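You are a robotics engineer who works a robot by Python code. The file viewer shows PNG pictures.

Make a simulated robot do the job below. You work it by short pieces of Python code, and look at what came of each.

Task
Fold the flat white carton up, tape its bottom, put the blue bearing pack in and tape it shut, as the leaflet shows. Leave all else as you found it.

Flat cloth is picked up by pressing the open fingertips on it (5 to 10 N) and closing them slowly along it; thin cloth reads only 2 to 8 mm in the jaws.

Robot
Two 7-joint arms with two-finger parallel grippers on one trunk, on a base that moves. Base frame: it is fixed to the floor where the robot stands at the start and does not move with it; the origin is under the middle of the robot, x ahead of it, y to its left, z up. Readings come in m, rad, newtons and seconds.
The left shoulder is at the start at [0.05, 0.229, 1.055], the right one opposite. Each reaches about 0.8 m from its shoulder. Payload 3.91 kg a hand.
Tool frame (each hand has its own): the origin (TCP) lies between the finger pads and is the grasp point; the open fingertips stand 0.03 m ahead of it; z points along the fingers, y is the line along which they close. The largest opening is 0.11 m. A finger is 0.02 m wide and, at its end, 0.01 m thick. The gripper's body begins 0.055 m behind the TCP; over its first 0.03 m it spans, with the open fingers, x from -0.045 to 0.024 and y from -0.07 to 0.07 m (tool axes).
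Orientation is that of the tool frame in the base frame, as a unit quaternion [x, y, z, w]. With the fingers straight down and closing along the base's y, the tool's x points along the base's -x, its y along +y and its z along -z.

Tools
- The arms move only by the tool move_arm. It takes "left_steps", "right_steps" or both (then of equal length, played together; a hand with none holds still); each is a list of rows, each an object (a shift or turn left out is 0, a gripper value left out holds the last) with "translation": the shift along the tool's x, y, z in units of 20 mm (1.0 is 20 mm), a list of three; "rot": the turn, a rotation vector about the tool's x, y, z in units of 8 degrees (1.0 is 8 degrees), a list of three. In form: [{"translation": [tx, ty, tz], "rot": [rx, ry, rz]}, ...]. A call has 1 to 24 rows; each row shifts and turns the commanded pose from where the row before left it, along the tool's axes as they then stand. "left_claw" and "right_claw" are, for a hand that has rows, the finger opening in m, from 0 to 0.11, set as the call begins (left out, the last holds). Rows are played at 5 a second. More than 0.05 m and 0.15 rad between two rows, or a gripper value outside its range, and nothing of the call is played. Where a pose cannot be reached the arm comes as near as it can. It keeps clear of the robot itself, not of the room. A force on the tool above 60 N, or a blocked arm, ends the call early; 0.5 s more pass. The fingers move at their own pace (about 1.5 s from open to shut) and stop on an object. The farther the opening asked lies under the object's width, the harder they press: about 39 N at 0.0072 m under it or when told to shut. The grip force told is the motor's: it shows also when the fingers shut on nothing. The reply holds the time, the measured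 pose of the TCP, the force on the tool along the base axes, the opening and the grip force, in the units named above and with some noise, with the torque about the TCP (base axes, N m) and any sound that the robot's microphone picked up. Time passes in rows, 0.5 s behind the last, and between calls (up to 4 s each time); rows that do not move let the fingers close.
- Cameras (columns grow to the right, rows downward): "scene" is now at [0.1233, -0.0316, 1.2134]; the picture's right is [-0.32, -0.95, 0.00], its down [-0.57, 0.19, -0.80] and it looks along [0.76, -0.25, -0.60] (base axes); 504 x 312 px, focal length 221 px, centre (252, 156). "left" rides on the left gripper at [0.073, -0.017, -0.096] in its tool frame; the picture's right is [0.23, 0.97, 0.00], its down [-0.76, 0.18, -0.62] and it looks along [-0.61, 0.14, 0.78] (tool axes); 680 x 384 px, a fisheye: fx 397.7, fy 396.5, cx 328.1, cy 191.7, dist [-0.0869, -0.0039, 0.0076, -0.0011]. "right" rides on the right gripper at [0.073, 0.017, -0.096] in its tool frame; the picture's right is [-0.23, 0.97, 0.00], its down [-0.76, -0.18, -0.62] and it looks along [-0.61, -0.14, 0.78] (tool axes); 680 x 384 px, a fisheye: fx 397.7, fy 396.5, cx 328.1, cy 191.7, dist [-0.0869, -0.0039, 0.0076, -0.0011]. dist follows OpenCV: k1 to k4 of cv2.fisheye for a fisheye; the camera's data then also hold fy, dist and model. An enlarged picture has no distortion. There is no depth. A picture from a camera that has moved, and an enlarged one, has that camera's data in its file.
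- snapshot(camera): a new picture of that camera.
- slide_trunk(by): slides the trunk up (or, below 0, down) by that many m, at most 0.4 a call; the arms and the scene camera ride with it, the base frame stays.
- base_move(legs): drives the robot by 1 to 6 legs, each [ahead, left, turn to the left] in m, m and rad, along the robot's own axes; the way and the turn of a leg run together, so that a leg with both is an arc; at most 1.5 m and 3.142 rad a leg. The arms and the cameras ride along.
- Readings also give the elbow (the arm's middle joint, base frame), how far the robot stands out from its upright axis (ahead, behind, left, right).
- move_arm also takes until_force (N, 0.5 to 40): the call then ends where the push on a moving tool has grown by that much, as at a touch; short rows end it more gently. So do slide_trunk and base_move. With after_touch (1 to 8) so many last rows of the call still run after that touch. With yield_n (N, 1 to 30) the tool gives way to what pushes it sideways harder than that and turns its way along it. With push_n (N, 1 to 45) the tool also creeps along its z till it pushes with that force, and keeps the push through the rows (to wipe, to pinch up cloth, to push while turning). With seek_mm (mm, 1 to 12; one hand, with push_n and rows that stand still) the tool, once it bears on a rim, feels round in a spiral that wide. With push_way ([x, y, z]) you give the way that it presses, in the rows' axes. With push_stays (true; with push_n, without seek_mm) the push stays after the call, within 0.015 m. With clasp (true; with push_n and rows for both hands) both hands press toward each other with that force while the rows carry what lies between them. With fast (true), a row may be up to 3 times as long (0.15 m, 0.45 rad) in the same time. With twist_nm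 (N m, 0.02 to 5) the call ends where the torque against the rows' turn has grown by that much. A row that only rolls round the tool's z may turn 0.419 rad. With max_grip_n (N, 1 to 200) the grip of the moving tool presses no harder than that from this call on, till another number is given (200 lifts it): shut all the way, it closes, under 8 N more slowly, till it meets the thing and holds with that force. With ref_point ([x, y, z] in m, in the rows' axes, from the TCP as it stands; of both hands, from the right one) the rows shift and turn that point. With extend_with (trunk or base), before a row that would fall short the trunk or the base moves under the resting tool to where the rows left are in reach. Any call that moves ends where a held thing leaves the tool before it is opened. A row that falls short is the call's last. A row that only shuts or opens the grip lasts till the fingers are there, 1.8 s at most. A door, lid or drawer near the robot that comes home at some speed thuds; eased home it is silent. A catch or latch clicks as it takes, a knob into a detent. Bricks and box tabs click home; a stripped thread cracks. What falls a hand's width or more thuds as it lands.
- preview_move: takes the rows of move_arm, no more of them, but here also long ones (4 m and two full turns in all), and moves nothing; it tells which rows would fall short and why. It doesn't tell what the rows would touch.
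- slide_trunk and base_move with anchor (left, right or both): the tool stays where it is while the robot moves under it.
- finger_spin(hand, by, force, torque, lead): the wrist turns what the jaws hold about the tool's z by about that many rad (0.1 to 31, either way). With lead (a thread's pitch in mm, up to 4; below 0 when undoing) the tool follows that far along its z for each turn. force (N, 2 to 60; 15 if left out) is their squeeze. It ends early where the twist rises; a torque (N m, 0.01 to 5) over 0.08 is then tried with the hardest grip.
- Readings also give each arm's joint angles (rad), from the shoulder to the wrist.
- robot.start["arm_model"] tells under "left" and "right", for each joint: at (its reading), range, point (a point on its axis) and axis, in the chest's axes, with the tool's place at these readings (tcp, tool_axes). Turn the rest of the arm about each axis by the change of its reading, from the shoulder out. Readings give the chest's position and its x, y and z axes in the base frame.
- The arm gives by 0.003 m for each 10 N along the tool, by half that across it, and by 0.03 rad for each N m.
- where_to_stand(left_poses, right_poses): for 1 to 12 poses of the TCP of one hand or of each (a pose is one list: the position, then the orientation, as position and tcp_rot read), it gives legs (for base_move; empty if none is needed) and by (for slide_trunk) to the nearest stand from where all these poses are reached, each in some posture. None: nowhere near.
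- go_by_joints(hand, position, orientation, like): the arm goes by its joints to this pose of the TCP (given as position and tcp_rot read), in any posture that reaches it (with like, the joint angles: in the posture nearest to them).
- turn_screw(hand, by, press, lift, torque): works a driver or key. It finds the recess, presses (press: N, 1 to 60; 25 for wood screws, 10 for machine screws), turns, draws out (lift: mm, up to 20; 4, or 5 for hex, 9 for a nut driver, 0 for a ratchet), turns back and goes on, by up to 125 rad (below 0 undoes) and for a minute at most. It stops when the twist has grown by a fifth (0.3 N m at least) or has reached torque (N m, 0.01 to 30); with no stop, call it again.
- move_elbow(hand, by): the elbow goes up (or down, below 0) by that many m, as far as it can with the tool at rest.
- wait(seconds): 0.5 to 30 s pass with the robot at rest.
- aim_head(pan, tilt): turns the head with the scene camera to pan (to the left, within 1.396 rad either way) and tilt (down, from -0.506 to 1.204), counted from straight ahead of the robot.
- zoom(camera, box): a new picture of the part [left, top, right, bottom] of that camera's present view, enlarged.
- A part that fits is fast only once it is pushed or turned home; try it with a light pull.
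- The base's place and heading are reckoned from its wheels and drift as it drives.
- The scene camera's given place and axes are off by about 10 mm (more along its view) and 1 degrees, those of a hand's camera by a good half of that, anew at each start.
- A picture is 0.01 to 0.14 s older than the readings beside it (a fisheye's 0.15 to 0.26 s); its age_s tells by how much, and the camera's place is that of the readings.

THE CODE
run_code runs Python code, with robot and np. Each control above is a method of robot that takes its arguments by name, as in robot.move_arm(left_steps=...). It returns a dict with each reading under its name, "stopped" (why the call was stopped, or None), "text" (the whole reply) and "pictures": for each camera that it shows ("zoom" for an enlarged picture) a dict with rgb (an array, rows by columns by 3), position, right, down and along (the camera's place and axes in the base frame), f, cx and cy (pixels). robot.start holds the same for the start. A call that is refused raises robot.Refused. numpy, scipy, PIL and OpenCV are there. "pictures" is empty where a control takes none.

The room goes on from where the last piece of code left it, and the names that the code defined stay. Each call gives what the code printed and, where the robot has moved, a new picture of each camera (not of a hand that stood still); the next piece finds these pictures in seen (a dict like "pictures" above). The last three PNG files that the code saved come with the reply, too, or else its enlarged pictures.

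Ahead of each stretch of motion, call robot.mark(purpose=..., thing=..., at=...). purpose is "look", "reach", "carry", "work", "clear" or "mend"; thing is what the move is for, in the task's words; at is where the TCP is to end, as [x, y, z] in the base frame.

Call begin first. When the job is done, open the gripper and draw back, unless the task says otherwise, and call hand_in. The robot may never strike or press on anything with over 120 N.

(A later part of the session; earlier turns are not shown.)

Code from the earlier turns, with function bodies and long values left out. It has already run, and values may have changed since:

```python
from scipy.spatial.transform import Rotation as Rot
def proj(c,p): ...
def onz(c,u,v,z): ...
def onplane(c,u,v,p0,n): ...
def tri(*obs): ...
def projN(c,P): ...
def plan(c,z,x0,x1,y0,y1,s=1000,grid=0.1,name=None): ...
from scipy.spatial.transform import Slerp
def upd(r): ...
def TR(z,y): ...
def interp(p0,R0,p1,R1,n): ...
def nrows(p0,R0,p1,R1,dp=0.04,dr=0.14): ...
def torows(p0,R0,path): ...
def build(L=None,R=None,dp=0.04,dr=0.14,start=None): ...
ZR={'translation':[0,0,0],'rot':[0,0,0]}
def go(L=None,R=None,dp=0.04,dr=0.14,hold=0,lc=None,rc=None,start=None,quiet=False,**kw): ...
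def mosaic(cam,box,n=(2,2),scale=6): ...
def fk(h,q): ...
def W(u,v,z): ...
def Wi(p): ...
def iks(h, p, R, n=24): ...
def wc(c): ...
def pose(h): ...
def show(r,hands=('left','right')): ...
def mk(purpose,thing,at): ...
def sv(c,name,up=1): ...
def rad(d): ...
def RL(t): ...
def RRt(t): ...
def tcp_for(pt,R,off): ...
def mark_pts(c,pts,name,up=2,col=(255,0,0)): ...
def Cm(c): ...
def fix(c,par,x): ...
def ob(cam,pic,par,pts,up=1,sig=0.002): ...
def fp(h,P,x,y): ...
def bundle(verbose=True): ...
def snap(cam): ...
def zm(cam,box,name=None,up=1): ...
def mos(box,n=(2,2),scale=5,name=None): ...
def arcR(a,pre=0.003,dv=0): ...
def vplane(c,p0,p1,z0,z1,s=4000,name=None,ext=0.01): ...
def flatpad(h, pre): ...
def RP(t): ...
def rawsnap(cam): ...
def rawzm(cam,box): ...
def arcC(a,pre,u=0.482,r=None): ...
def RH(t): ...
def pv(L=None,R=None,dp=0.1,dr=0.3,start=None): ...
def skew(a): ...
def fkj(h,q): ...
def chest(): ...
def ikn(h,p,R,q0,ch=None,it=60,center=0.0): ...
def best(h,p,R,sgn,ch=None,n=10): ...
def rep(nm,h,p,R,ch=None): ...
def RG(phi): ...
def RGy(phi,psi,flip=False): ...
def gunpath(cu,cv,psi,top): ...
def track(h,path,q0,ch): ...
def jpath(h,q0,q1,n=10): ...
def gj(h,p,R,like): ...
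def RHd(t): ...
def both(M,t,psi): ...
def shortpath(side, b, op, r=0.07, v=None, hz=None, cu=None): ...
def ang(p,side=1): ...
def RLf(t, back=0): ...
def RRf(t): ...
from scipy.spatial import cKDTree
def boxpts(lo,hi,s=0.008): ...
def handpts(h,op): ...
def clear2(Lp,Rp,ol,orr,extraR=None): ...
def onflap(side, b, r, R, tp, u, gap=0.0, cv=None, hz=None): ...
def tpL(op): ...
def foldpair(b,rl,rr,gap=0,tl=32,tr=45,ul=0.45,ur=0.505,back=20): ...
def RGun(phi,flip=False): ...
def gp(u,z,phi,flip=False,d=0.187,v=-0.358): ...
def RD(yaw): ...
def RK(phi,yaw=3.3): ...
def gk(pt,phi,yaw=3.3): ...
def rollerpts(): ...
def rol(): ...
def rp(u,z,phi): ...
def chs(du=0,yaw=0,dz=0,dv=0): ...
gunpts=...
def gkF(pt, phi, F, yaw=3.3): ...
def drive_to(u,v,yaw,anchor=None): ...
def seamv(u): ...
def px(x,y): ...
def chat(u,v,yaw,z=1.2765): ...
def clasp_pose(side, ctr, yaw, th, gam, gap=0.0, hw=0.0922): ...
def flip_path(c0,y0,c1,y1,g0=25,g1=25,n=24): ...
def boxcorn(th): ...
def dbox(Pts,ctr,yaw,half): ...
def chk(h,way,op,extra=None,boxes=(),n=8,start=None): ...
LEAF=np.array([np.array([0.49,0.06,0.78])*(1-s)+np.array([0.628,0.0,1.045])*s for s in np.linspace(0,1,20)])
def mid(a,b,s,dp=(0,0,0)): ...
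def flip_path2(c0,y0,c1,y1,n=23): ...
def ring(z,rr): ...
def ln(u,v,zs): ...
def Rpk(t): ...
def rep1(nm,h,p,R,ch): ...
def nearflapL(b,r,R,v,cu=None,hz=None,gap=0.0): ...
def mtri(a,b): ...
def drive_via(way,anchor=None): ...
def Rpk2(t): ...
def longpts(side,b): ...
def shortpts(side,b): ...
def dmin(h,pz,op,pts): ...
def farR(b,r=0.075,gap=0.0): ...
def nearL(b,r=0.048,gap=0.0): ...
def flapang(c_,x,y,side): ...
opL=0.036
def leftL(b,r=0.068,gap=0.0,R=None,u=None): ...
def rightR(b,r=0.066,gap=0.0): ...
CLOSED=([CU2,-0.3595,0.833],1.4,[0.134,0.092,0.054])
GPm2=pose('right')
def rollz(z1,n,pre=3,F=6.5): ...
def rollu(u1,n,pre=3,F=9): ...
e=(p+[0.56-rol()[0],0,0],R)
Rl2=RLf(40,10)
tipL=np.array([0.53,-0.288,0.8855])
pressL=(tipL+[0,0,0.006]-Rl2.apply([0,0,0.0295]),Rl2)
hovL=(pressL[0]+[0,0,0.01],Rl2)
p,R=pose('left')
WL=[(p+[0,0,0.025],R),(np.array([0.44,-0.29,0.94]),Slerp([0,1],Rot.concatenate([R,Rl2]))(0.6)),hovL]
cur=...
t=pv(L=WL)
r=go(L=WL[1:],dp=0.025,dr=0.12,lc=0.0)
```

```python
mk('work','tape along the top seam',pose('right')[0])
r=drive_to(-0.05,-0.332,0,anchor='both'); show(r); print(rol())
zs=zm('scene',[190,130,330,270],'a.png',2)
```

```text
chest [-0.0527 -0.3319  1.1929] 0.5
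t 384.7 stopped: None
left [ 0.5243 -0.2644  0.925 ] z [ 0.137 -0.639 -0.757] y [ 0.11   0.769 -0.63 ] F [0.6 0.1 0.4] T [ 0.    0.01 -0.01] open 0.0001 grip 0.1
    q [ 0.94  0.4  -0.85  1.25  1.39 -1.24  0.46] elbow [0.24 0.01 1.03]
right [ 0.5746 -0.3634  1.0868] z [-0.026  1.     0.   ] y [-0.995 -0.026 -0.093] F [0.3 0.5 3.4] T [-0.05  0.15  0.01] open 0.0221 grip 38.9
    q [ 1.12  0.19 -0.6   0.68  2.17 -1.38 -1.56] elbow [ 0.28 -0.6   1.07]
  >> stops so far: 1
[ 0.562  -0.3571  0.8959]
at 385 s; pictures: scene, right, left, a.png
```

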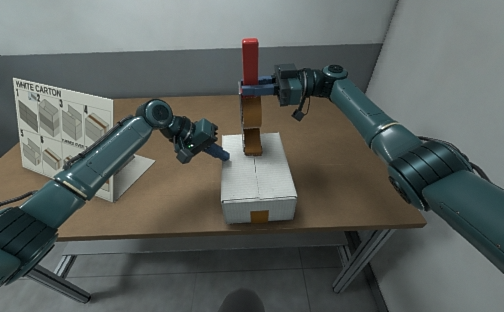

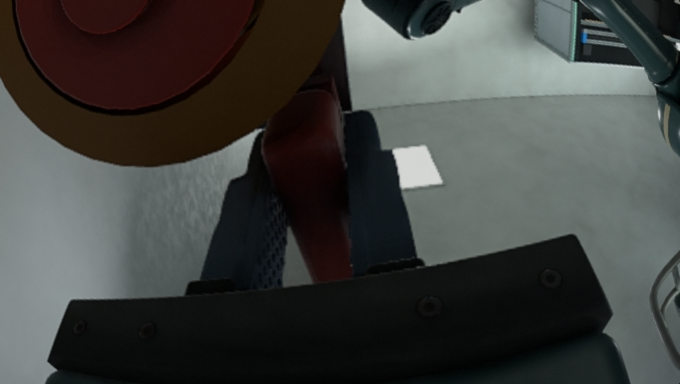

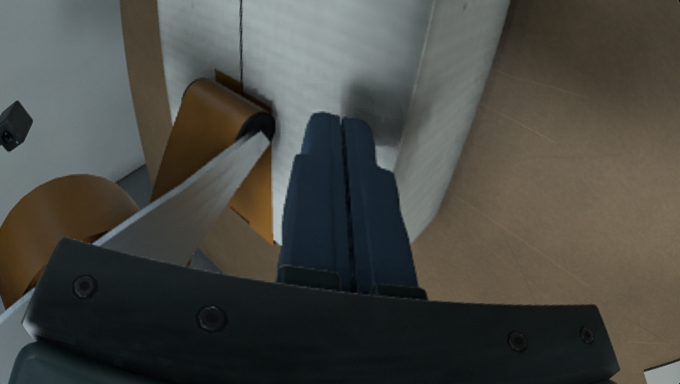

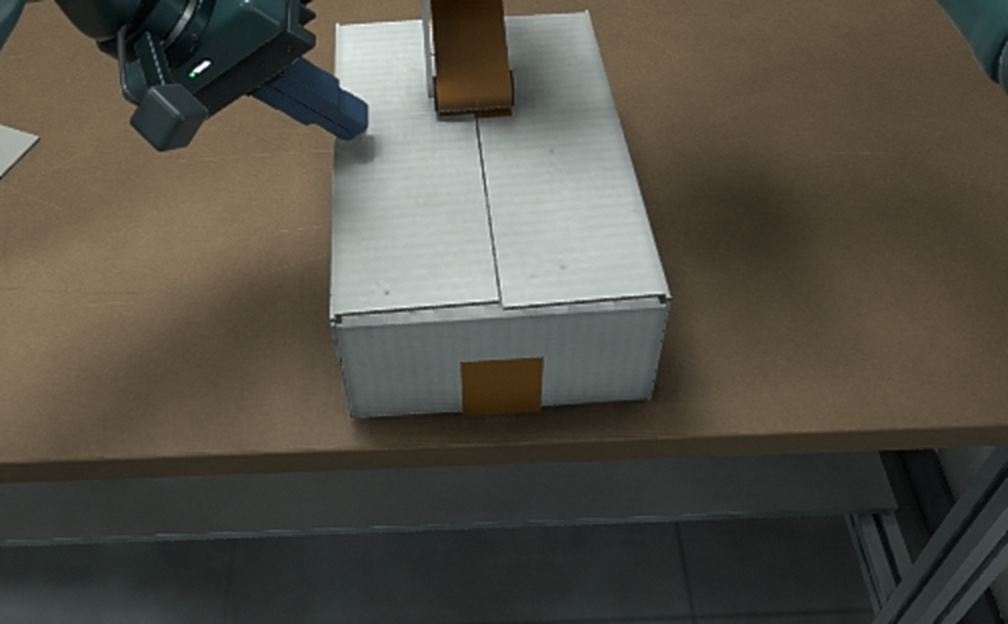

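```python
zt=0.8855
s1=onz(zs,501/2,304/2,zt); s2=onz(zs,477/2,120/2,zt); NLc=onz(zs,333/2,321/2,0.8835); NRc=onz(zs,670/2,298/2,0.8835)
YN=np.degrees(np.arctan2((NRc-NLc)[0],-(NRc-NLc)[1])); YS=np.degrees(np.arctan2(s2[1]-s1[1],s2[0]-s1[0]))
print(s1,s2,NLc,NRc,YN,YS,'wall bottom',onz(zs,353/2,417/2,0.783),onz(zs,651/2,399/2,0.783),'roller dv',rol()[1]-seamv(rol()[0]))
p,R=pose('left')
mk('work','steady the carton',p+[0,0,-0.011])
r=go(L=[(p+[0,0,-0.009],R)],dp=0.005,quiet=True)
r=upd(robot.move_arm(left_steps=[ZR]*6,push_n=15,push_way=[float(x) for x in R.inv().apply([0,0,-1])],push_stays=True)); show(r,('left',))
def rolltop(u1,ph1,yaw,n,pre=0,F=9):
    p,R=pose('right'); r0=rol(); ph0=np.degrees(np.arcsin(-R.as_matrix()[2,1])); y0=np.degrees(np.arctan2(-R.as_matrix()[0,2],R.as_matrix()[1,2]))
    Pp=[gk([r0[0]+(u1-r0[0])*s,r0[1]+(seamv(u1)-r0[1])*s,r0[2]],ph0+(ph1-ph0)*s,y0+(yaw-y0)*s) for s in np.linspace(0,1,n+1)]
    rows=[ZR]*pre+torows(*Pp[0],Pp[1:])
    r=upd(robot.move_arm(right_steps=rows,push_n=F,push_way=[float(x) for x in R.inv().apply([0,0,-1])])); show(r,('right',)); print(rol()); return r
mk('work','tape along the top seam',gk([0.42,seamv(0.42),0.896],30,YS)[0])
r=rolltop(0.49,17,YS,8,pre=1)
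```

```text
[ 0.3953 -0.3611  0.8855] [ 0.5409 -0.3579  0.8855] [ 0.3919 -0.2703  0.8835] [ 0.3943 -0.4537  0.8835] 0.7706982855250003 1.2679061547325285 wall bottom [ 0.3924 -0.2718  0.783 ] [ 0.3923 -0.4546  0.783 ] roller dv 0.0003394696248714135
t 386.9 stopped: None
left [ 0.5245 -0.2638  0.9116] z [ 0.141 -0.649 -0.747] y [ 0.114  0.761 -0.639] F [-2.9  2.1 14.4] T [-0.15  0.13 -0.07] open 0.0001 grip 0.1
    q [ 0.92  0.39 -0.85  1.22  1.4  -1.21  0.42] elbow [0.23 0.   1.02]
  >> left joints allow a turn about the tool's z of: [3.316, -2.618]
  >> stops so far: 1
t 389.1 stopped: None
right [ 0.4628 -0.366   1.0858] z [-0.024  1.     0.005] y [-0.949 -0.021 -0.316] F [1.8 0.  8. ] T [ 0.07 -0.46  0.  ] open 0.0221 grip 39.0
    q [ 0.74  0.41 -0.53  1.46  2.09 -1.15 -1.49] elbow [ 0.21 -0.67  0.99]
  >> right joints allow a turn about the tool's z of: [4.887, -1.571]
  >> heard: rip, rip
  >> stops so far: 1
[ 0.4936 -0.3578  0.897 ]
at 389 s; pictures: scene, right, left
```

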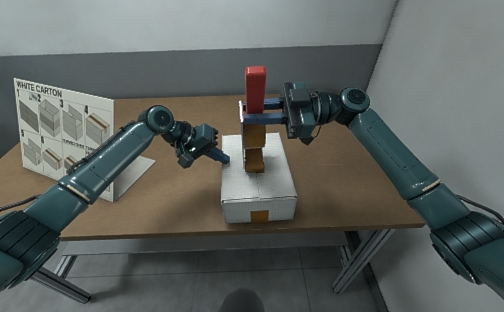

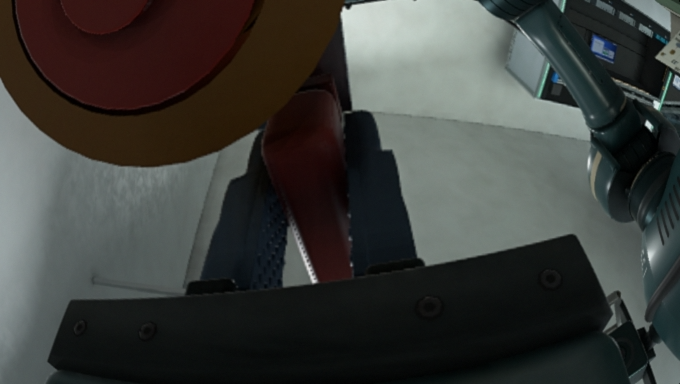

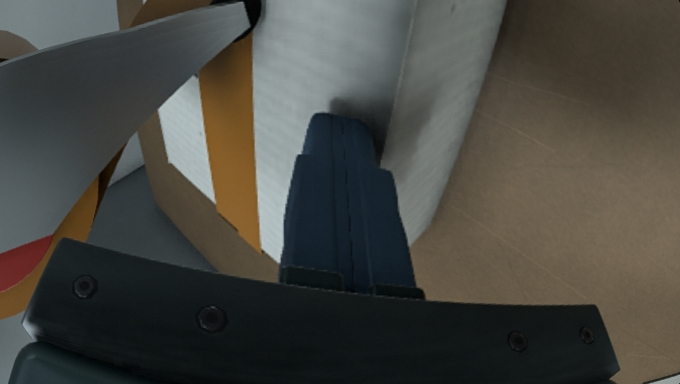

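```python
r=rolltop(0.411,29,YS,9,F=8)
assert 'snap' not in r['text'] and r['stopped'] is None
r0=rol(); R=pose('right')[1]; F=Wi(r['right_ft_force'])+[0,0,4.4]; T=Wi(r['right_torque'])
phm=np.degrees(np.arcsin(-R.as_matrix()[2,1])); phc=phm+np.degrees(0.03*T[1]); print(phm,phc,F)
v0=seamv(0.395); cc=np.array([0.3998,r0[2]-0.0163]); rr=0.0163
st={'right':gkF(r0,phc,[0,0,F[2]],YS)}
P=[gkF([cc[0],v0,r0[2]],35,[0,0,8],YS)]
for a,ph in[(22,40),(45,45),(68,50),(90,55)]:
    n=np.array([-np.sin(rad(a)),0,np.cos(rad(a))])
    P.append(gkF([cc[0]+rr*n[0],v0,cc[1]+rr*n[2]],ph,8*n,YS+(YN-YS)*a/90))
P.append(gkF([cc[0]-rr,v0,0.868],57,[-8,0,0],YN))
print(pv(R=P+[gkF([cc[0]-rr,v0,0.83],57,[-8,0,0],YN)],start=st))
```

```text
t 391.4 stopped: None
right [ 0.346  -0.3702  1.0772] z [-0.014  1.     0.008] y [-0.876 -0.009 -0.483] F [ 0.1 -0.3  5.4] T [-0.01 -0.46 -0.04] open 0.0221 grip 38.5
    q [ 0.41  0.56 -0.44  1.97  2.01 -1.   -1.52] elbow [ 0.13 -0.72  0.95]
  >> right joints allow a turn about the tool's z of: [5.061, -1.571]
  >> heard: rip
  >> stops so far: 1
[ 0.4105 -0.3614  0.8972]
28.862045944167065 28.06496532906886 [ 0.0518 -0.3119  9.8   ]
every row is in reach [n=7]
at 391 s; pictures: scene, right
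```

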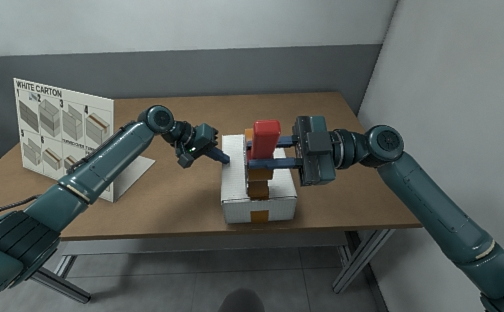

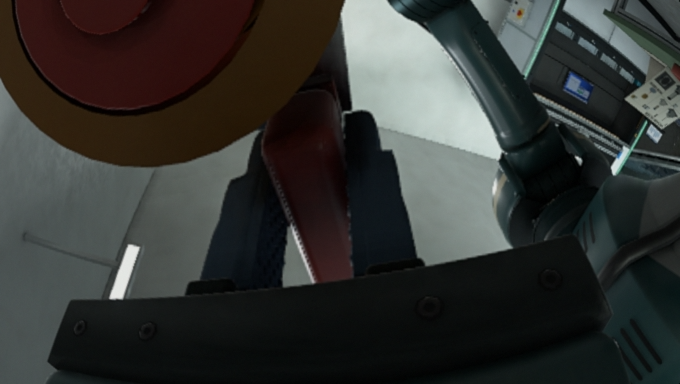

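```python
mk('work','tape over the near edge',P[-1][0])
r=go(R=P,start=st,dp=0.012,dr=0.05); print(rol())
zs=zm('scene',[190,130,330,270],'a.png',2)
```

```text
t 394.5 stopped: None
right [ 0.2401 -0.367   1.0122] z [-0.021  1.     0.008] y [-0.515 -0.004 -0.857] F [-19.   -1.9  20.8] T [-0.06 -0.91 -0.06] open 0.0221 grip 39.1
    q [-0.04  0.59 -0.37  2.22  1.91 -0.96 -2.21] elbow [ 0.01 -0.73  0.93]
  >> right joints allow a turn about the tool's z of: [5.934, -0.873]
  >> stops so far: 1
[ 0.3863 -0.3563  0.889 ]
at 394 s; pictures: scene, right, a.png
```

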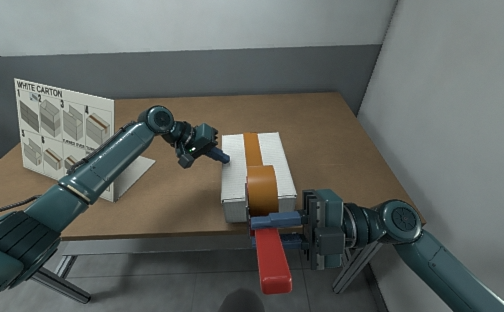

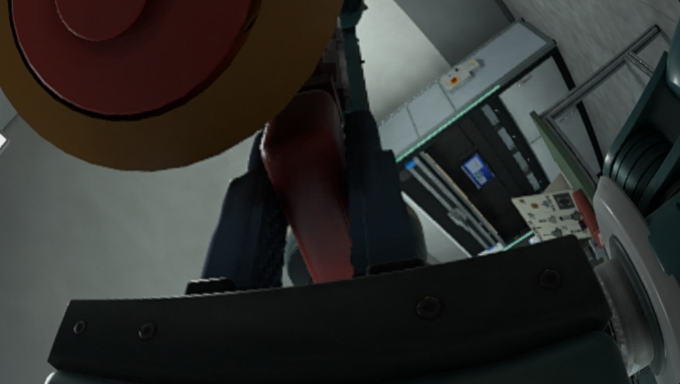

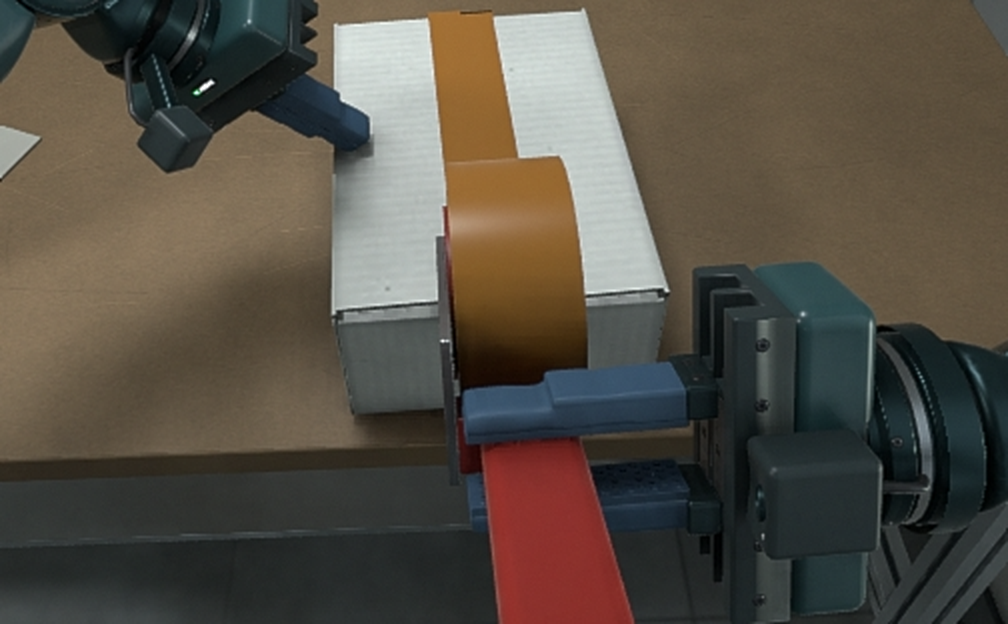

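```python
st={'right':P[-1]}; cc=np.array([0.3935,0.879]); rr=0.0125
P=[]
for a,F_ in[(48,7),(70,6),(90,5)]:
    n=np.array([-np.sin(rad(a)),0,np.cos(rad(a))])
    P.append(gkF([cc[0]+rr*n[0],v0,cc[1]+rr*n[2]],57,F_*n,YN))
P.append(gkF([cc[0]-rr,v0,0.872],57,[-5,0,0],YN))
mk('mend','tape over the near edge',P[-1][0])
r=go(R=P[:2],start=st,dp=0.006); print(rol())
r=go(R=P[2:],start={'right':P[1]},dp=0.004); print(rol())
```

```text
t 396.1 stopped: None
right [ 0.2445 -0.3681  1.0131] z [-0.009  1.    -0.001] y [-0.564 -0.006 -0.826] F [-1.8 -0.8 -3.8] T [0.01 0.55 0.05] open 0.022 grip 38.7
    q [-0.03  0.6  -0.37  2.23  1.9  -0.95 -2.13] elbow [ 0.01 -0.73  0.93]
  >> right joints allow a turn about the tool's z of: [5.934, -0.873]
  >> stops so far: 1
[ 0.3834 -0.3604  0.8816]
t 397.1 stopped: None
right [ 0.245  -0.3684  1.0033] z [-0.011  1.    -0.001] y [-0.565 -0.007 -0.825] F [-2.4 -0.1 -3.5] T [-0.02  0.56  0.02] open 0.022 grip 39.0
    q [-0.04  0.59 -0.37  2.2   1.91 -0.96 -2.17] elbow [ 0.01 -0.73  0.93]
  >> right joints allow a turn about the tool's z of: [5.934, -0.873]
  >> stops so far: 1
[ 0.3836 -0.3605  0.8715]
at 397 s; pictures: scene, right
```

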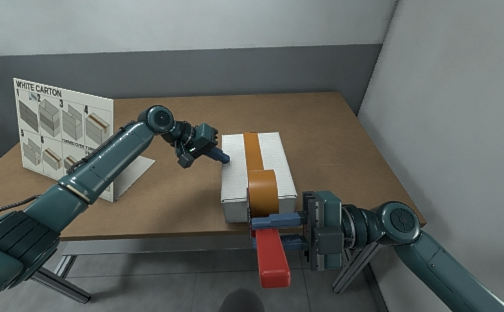

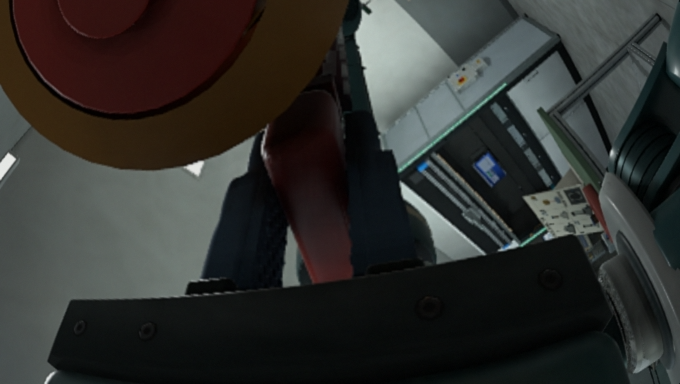

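```python
n_in=np.array([np.cos(rad(YN)),np.sin(rad(YN)),0])
mk('work','tape tail down the near wall',pose('right')[0]+[0,0,-0.037])
r=rollz(0.835,6,pre=5,F=7)
print(Wi(r['left_ft_force']))
```

```text
t 399.7 stopped: None
right [ 0.2489 -0.3681  0.9675] z [-0.015  1.     0.   ] y [-0.581 -0.009 -0.814] F [-6.3  0.8 -4.3] T [-0.07  1.11  0.08] open 0.022 grip 39.0
    q [-0.07  0.55 -0.39  2.1   1.93 -1.   -2.28] elbow [ 0.   -0.72  0.92]
  >> right joints allow a turn about the tool's z of: [5.934, -0.698]
  >> heard: rip, rip, snap, rip
  >> stops so far: 1
[ 0.3849 -0.3594  0.833 ]
[ 2.0085  3.7317 16.8   ]
at 400 s; pictures: scene, right
```

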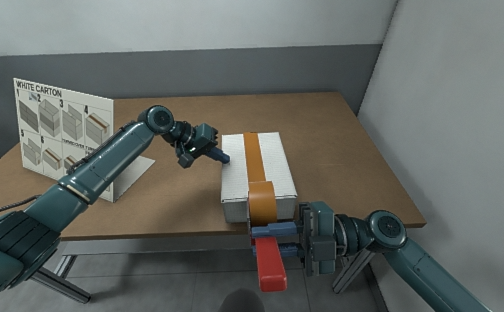

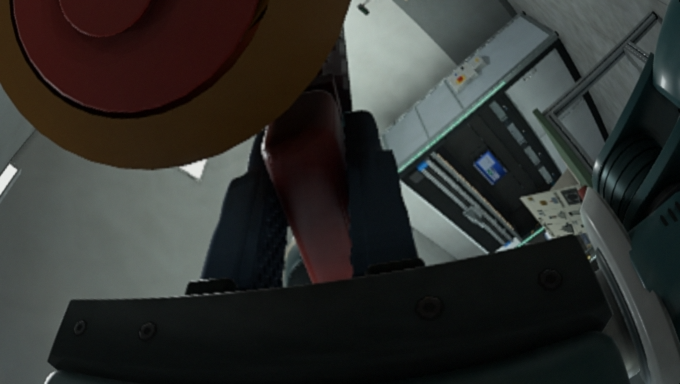

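```python
st={'right':gkF(rol(),56.3,[-6.3,0,0],YN)}
P=[gk([0.355,v0,0.842],50,YN),gk([0.312,v0-0.005,0.855],38,YN)]
hovG=(GPm2[0]+[-0.085,0,0.08],GPm2[1])
WR=[(np.array([0.29,-0.55,0.985]),Slerp([0,1],Rot.concatenate([P[-1][1],hovG[1]]))(0.4)),hovG]
CLOSED=([0.526,-0.3595,0.833],1.2,[0.134,0.092,0.054])
chk('right',P[1:]+WR,0.022,gunpts,[CLOSED],start=P[0]); t=pv(R=P+WR,start=st); print(t); assert t.startswith('every')
mk('work','tear the tape off',P[-1][0])
r=go(R=P,start=st,dp=0.02,dr=0.1)
assert 'snap' in r['text']
mk('carry','tape dispenser back to its place',hovG[0])
r=go(R=WR,dp=0.035,dr=0.13)
zs=zm('scene',[205,122,315,232],'a.png',2)
zn=zm('scene',[215,185,305,235],'b.png',2)
```

```text
right [0.014 0.072 0.138]
right [0.028 0.093 0.137]
right [0.118 0.052 0.167]
every row is in reach [n=11]
t 401.2 stopped: None
right [ 0.2214 -0.3742  1.0239] z [-0.009  1.    -0.004] y [-0.786 -0.01  -0.618] F [-0.6 -0.7 -3.2] T [ 0.01  0.24 -0.01] open 0.022 grip 38.7
    q [-0.09  0.68 -0.36  2.33  1.92 -0.89 -1.82] elbow [-0.   -0.75  0.94]
  >> right joints allow a turn about the tool's z of: [5.585, -1.222]
  >> stops so far: 1
Traceback (most recent call last):
  File "code204", line 9, in <module>
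    assert 'snap' in r['text']
           ^^^^^^^^^^^^^^^^^^^
AssertionError
at 401 s; pictures: scene, right
```

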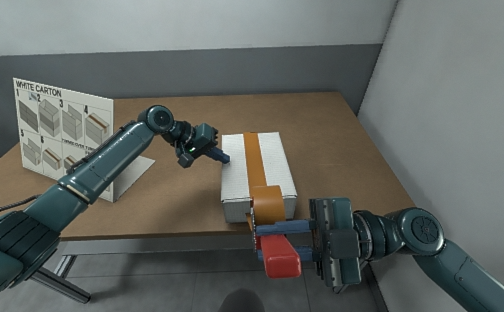

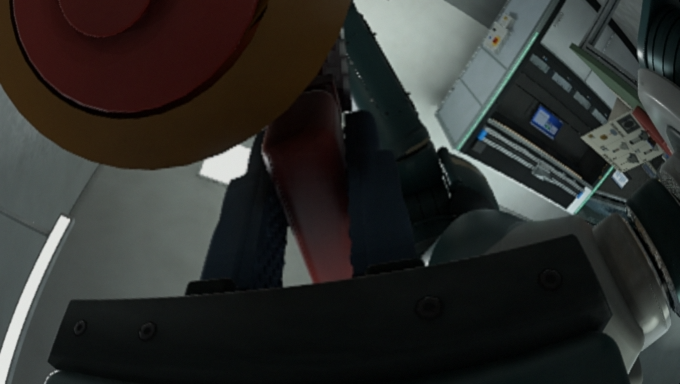

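```python
mk('carry','tape dispenser back to its place',hovG[0])
w=mid(P[-1],WR[0],0.55)
r=go(R=[w],start={'right':P[-1]},dp=0.03,dr=0.13,until_force=6) if False else go(R=[w],start={'right':P[-1]},dp=0.03,dr=0.13)
zn=zm('scene',[205,175,345,262],'b.png',2)
```

```text
t 402.6 stopped: None
right [ 0.2582 -0.4716  1.0034] z [ 0.287  0.927 -0.241] y [-0.922  0.198 -0.334] F [ 0.3 -0.  -4.8] T [0.09 0.15 0.04] open 0.022 grip 39.0
    q [-0.37  1.   -0.01  2.38  1.94 -0.69 -1.43] elbow [-0.04 -0.82  1.03]
  >> right joints allow a turn about the tool's z of: [5.236, -1.571]
  >> heard: snap
  >> stops so far: 1
at 403 s; pictures: scene, right, b.png
```

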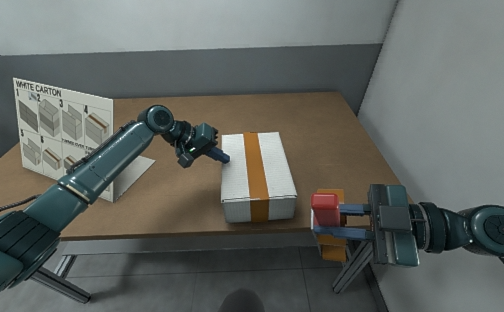

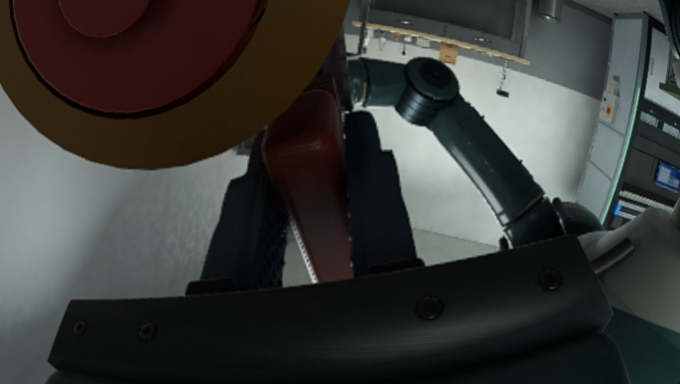

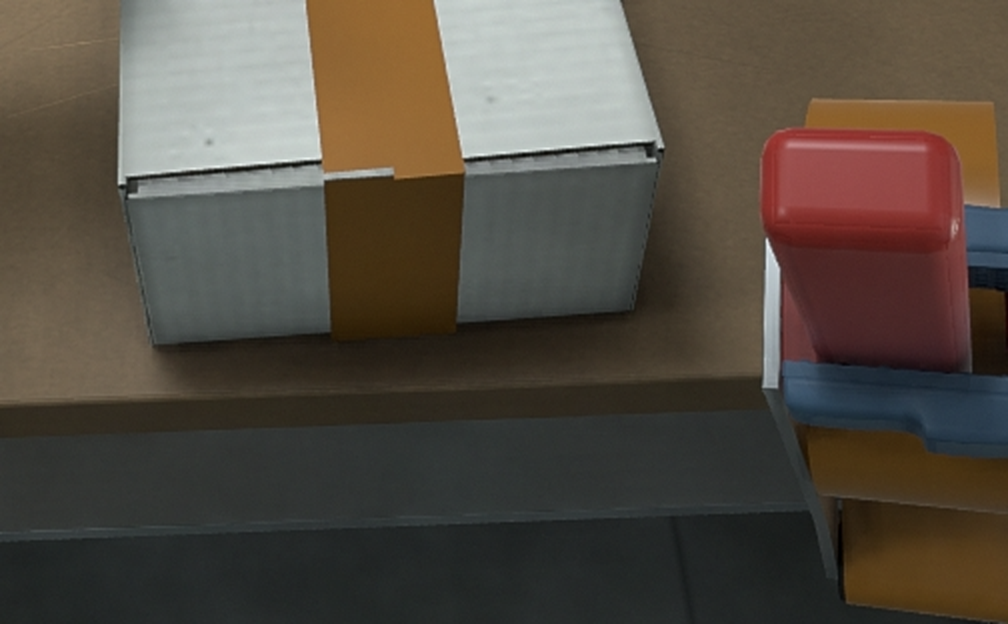

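```python
p,R=pose('left')
restL=(np.array([0.37,-0.16,1.0]),RLf(25,25))
WL=[(p+[0,0,0.035],R),restL]
WR2=[WR[0],hovG]
t=pv(L=WL,R=WR2,start={'right':w}); print(t); assert t.startswith('every')
print(min(cKDTree(z[0]+z[1].apply(handpts('left',0.08))).query(LEAF)[0].min() for z in interp(*WL[0],*restL,6)),cKDTree(restL[0]+[0.085,0,0]+restL[1].apply(handpts('left',0.08))).query(LEAF)[0].min())
mk('carry','tape dispenser back to its place',GPm2[0]+[0,0,0.08])
r=go(L=WL[:1],R=WR2[:1],start={'right':w},dp=0.03,dr=0.13,quiet=True)
r=go(L=WL[1:],R=WR2[1:],lc=0.08,dp=0.035,dr=0.13)
r=drive_to(0.033,-0.335,0); show(r)
zg=zm('scene',[200,120,440,270],'a.png',2)
```

```text
every row is in reach [n=7]
0.1459114190870899 0.14894280314195218
t 407.0 stopped: None
left [ 0.3696 -0.1596  0.9983] z [ 0.384 -0.424 -0.82 ] y [ 0.179  0.906 -0.384] F [ 0.6 -0.8  0. ] T [0.01 0.01 0.01] open 0.08 grip 0.1
    q [ 0.72  1.   -0.73  2.23  1.18 -1.28  0.9 ] elbow [0.12 0.15 1.07]
right [ 0.527  -0.6738  0.8945] z [-0.    -0.008 -1.   ] y [-0.143  0.99  -0.008] F [ 0.5 -0.8 -4.9] T [ 0.11 -0.27 -0.03] open 0.022 grip 39.1
    q [ 1.    0.6  -0.77  1.05  0.94 -1.68  0.08] elbow [ 0.23 -0.72  1.06]
  >> left joints allow a turn about the tool's z of: [4.014, -2.618]
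  >> right joints allow a turn about the tool's z of: [3.665, -3.142]
  >> stops so far: 1
chest [ 0.0327 -0.3323  1.193 ] 0.1
t 408.6 stopped: None
left [ 0.4541 -0.1641  0.9998] z [ 0.378 -0.429 -0.82 ] y [ 0.187  0.903 -0.387] F [-0.5 -0.7 -0.5] T [0.02 0.03 0.  ] open 0.08 grip 0.0
    q [ 0.72  1.   -0.73  2.24  1.18 -1.28  0.9 ] elbow [0.21 0.15 1.07]
right [ 0.6091 -0.6774  0.8942] z [-0.006 -0.004 -1.   ] y [-0.136  0.991 -0.003] F [-0.5  0.1 -4.5] T [ 0.11 -0.31  0.  ] open 0.022 grip 39.4
    q [ 1.    0.6  -0.77  1.04  0.94 -1.69  0.08] elbow [ 0.31 -0.73  1.06]
  >> stops so far: 1
at 409 s; pictures: scene, right, left, a.png
```

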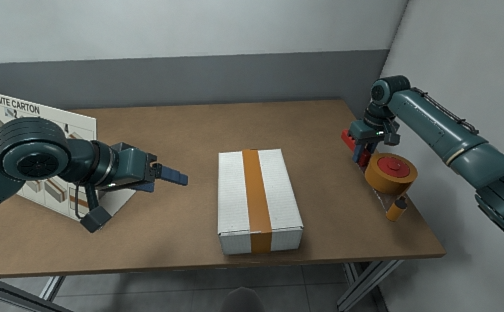

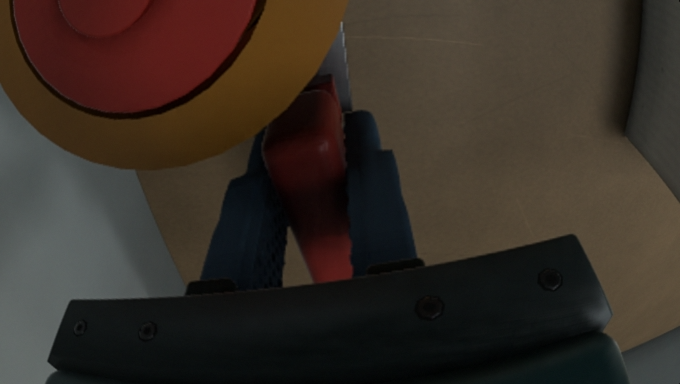

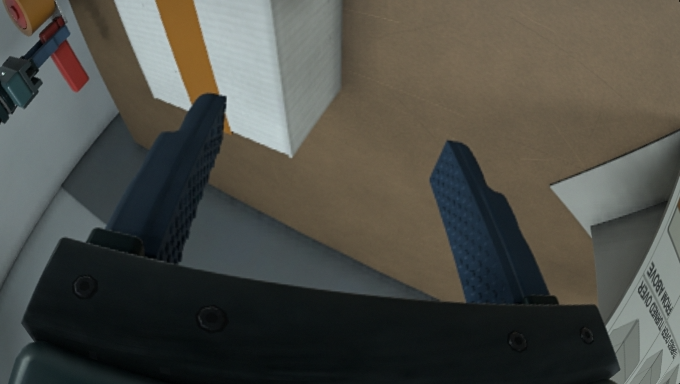

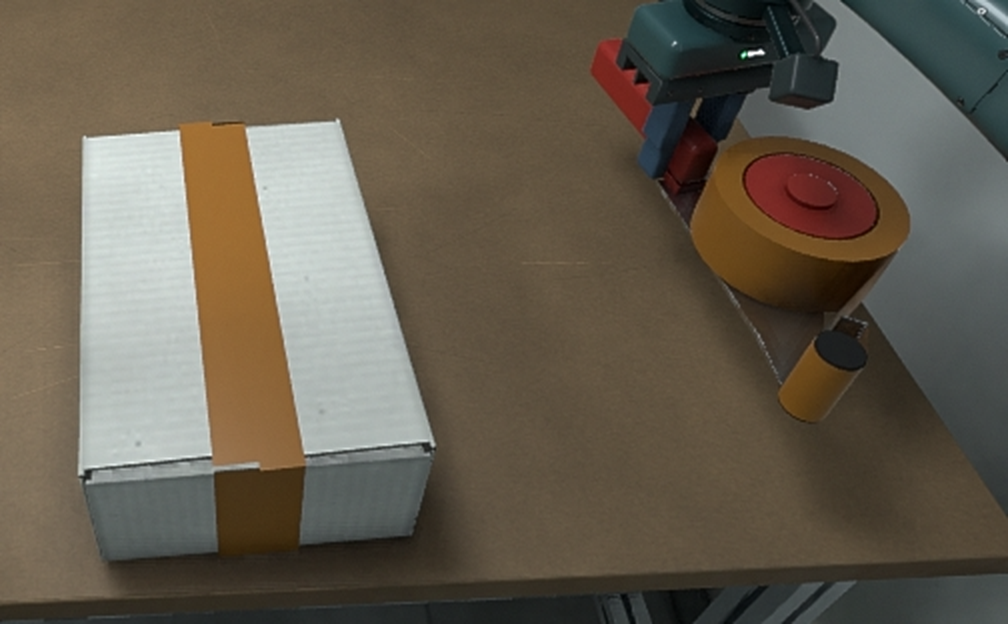

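```python
mk('carry','tape dispenser down on its place',GPm2[0])
r=go(R=[(GPm2[0]+[0,0,0.012],GPm2[1])],dp=0.022,quiet=True)
r=go(R=[(GPm2[0]+[0,0,-0.005],GPm2[1])],dp=0.004,until_force=4)
```

```text
t 412.0 stopped: stopped in row 5 (right hand): the force on the tool changed by as much as was asked; the commanded pose now lies on the row's line, as far along as the tool got
right [ 0.6128 -0.6711  0.8156] z [ 0.     0.002 -1.   ] y [-0.136  0.991  0.002] F [-0.1  0.  -0.8] T [-0.01 -0.3   0.02] open 0.022 grip 38.4
    q [ 0.94  0.51 -0.78  0.85  0.89 -1.5   0.01] elbow [ 0.32 -0.7   1.04]
  >> right joints allow a turn about the tool's z of: [3.142, -2.967]
  >> stops so far: 1
  >> stopped in row 5 (right hand): the force on the tool changed by as much as was asked; the commanded pose now lies on the row's line, as far along as the tool got
at 412 s; pictures: scene, right
```

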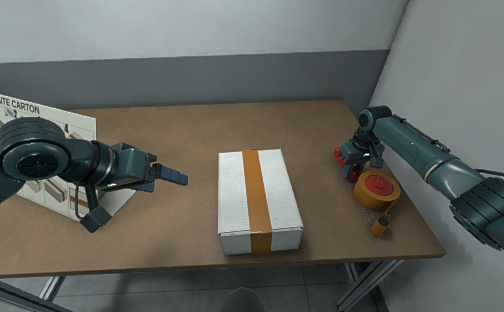

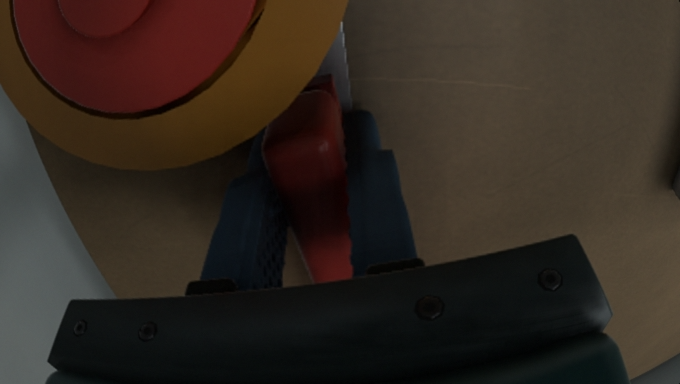

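```python
p,R=pose('right')
w1=p+[0,0,0.08]; w2=np.array([0.50,-0.64,0.99])
mk('clear','tape dispenser',w2)
rows=[ZR]*3+torows(p,R,interp(p,R,w1,R,3)+interp(w1,R,w2,R,4))
r=upd(robot.move_arm(right_steps=rows,right_claw=0.05)); show(r)
zg=zm('scene',[200,120,440,270],'a.png',2)
zf=zm('scene',[210,135,300,190],'b.png',2)
zl_=zm('scene',[0,80,200,240],'c.png',2)
```

```text
t 415.5 stopped: None
left [ 0.4544 -0.1639  0.9997] z [ 0.378 -0.429 -0.82 ] y [ 0.187  0.903 -0.387] F [0.4 0.6 0.6] T [-0.   -0.01  0.02] open 0.08 grip 0.1
    q [ 0.72  1.   -0.73  2.24  1.18 -1.28  0.9 ] elbow [0.21 0.15 1.07]
right [ 0.5025 -0.6396  0.9929] z [-0.004  0.002 -1.   ] y [-0.136  0.991  0.003] F [ 0.3  0.2 -0.3] T [0.04 0.01 0.  ] open 0.0499 grip 0.1
    q [ 1.06  0.94 -0.92  1.73  1.31 -1.83  0.52] elbow [ 0.26 -0.8   1.11]
  >> right joints allow a turn about the tool's z of: [2.443, -3.491]
  >> stops so far: 1
at 416 s; pictures: scene, right, a.png, b.png, c.png
```

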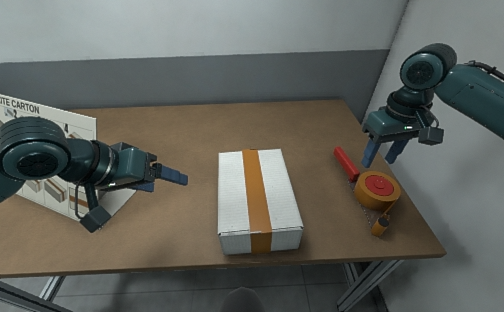

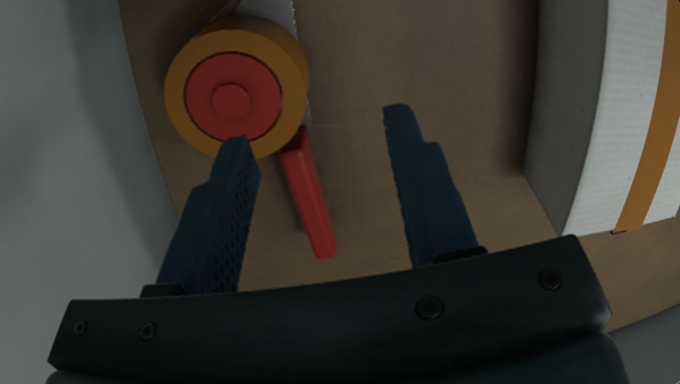

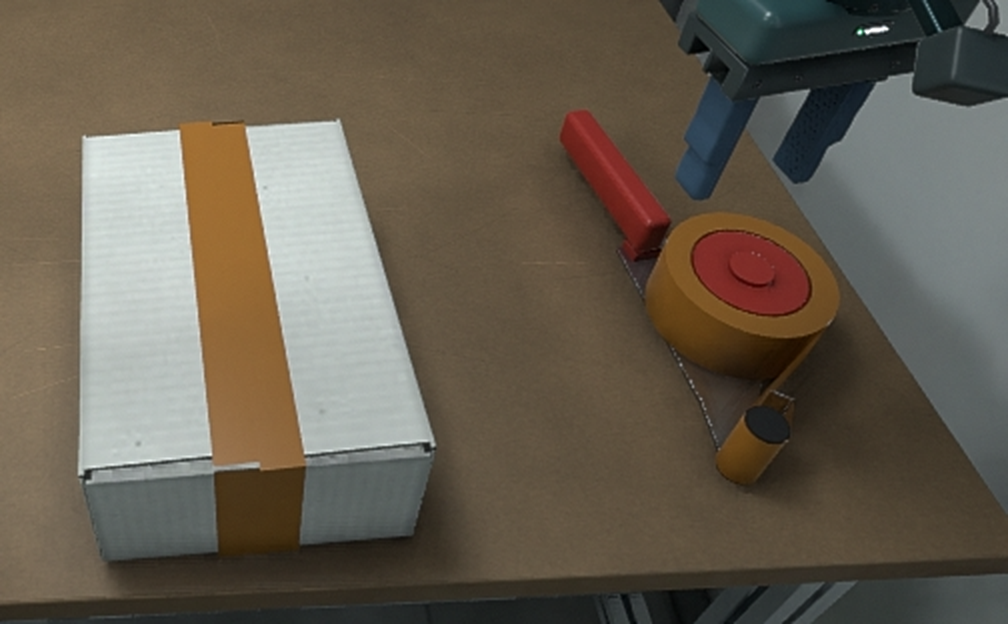

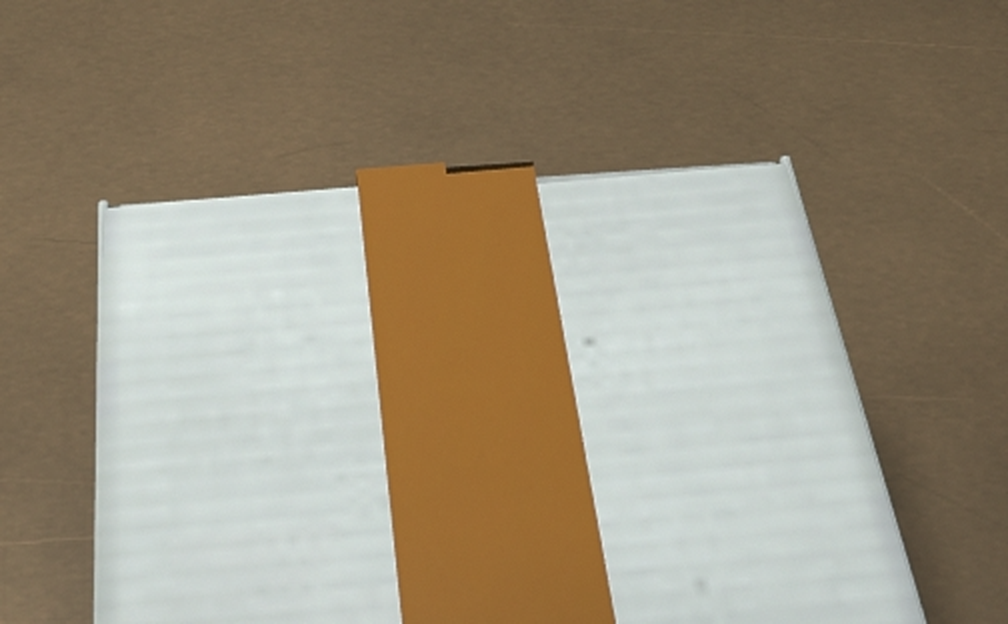

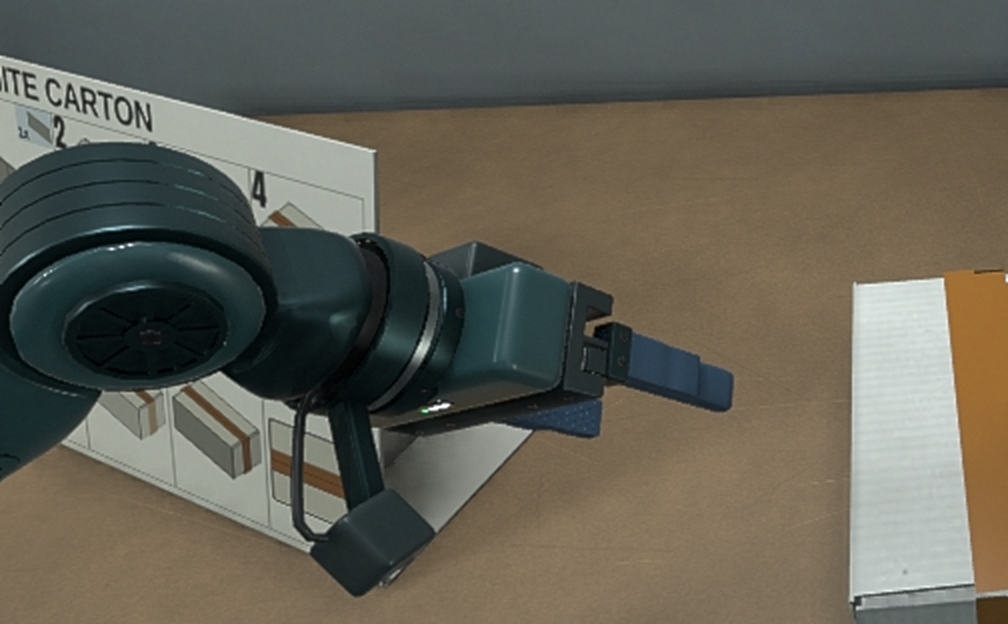

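```python
print('roll',onz(zg,752/2,267/2,0.84),'was (0.537,-0.712); roller',onz(zg,768/2,425/2,0.835),'was (0.424,-0.668)')
print('leaflet corner',onz(zl_,376/2,151/2,1.045),'was (0.628,0.0)')
print('carton top',np.round([onz(zg,x/2,y/2,0.8845) for x,y in[(80,476),(435,447),(83,136),(340,121)]],3))
```

```text
roll [ 0.5345 -0.7084  0.84  ] was (0.537,-0.712); roller [ 0.4225 -0.6638  0.835 ] was (0.424,-0.668)
leaflet corner [ 0.6124 -0.0002  1.045 ] was (0.628,0.0)
carton top [[ 0.394 -0.269  0.884]
 [ 0.397 -0.452  0.884]
 [ 0.653 -0.259  0.884]
 [ 0.654 -0.444  0.884]]
at 416 s; pictures: none, as the robot has not moved
```

Request:
hand_in()

```text
Handed in.
```

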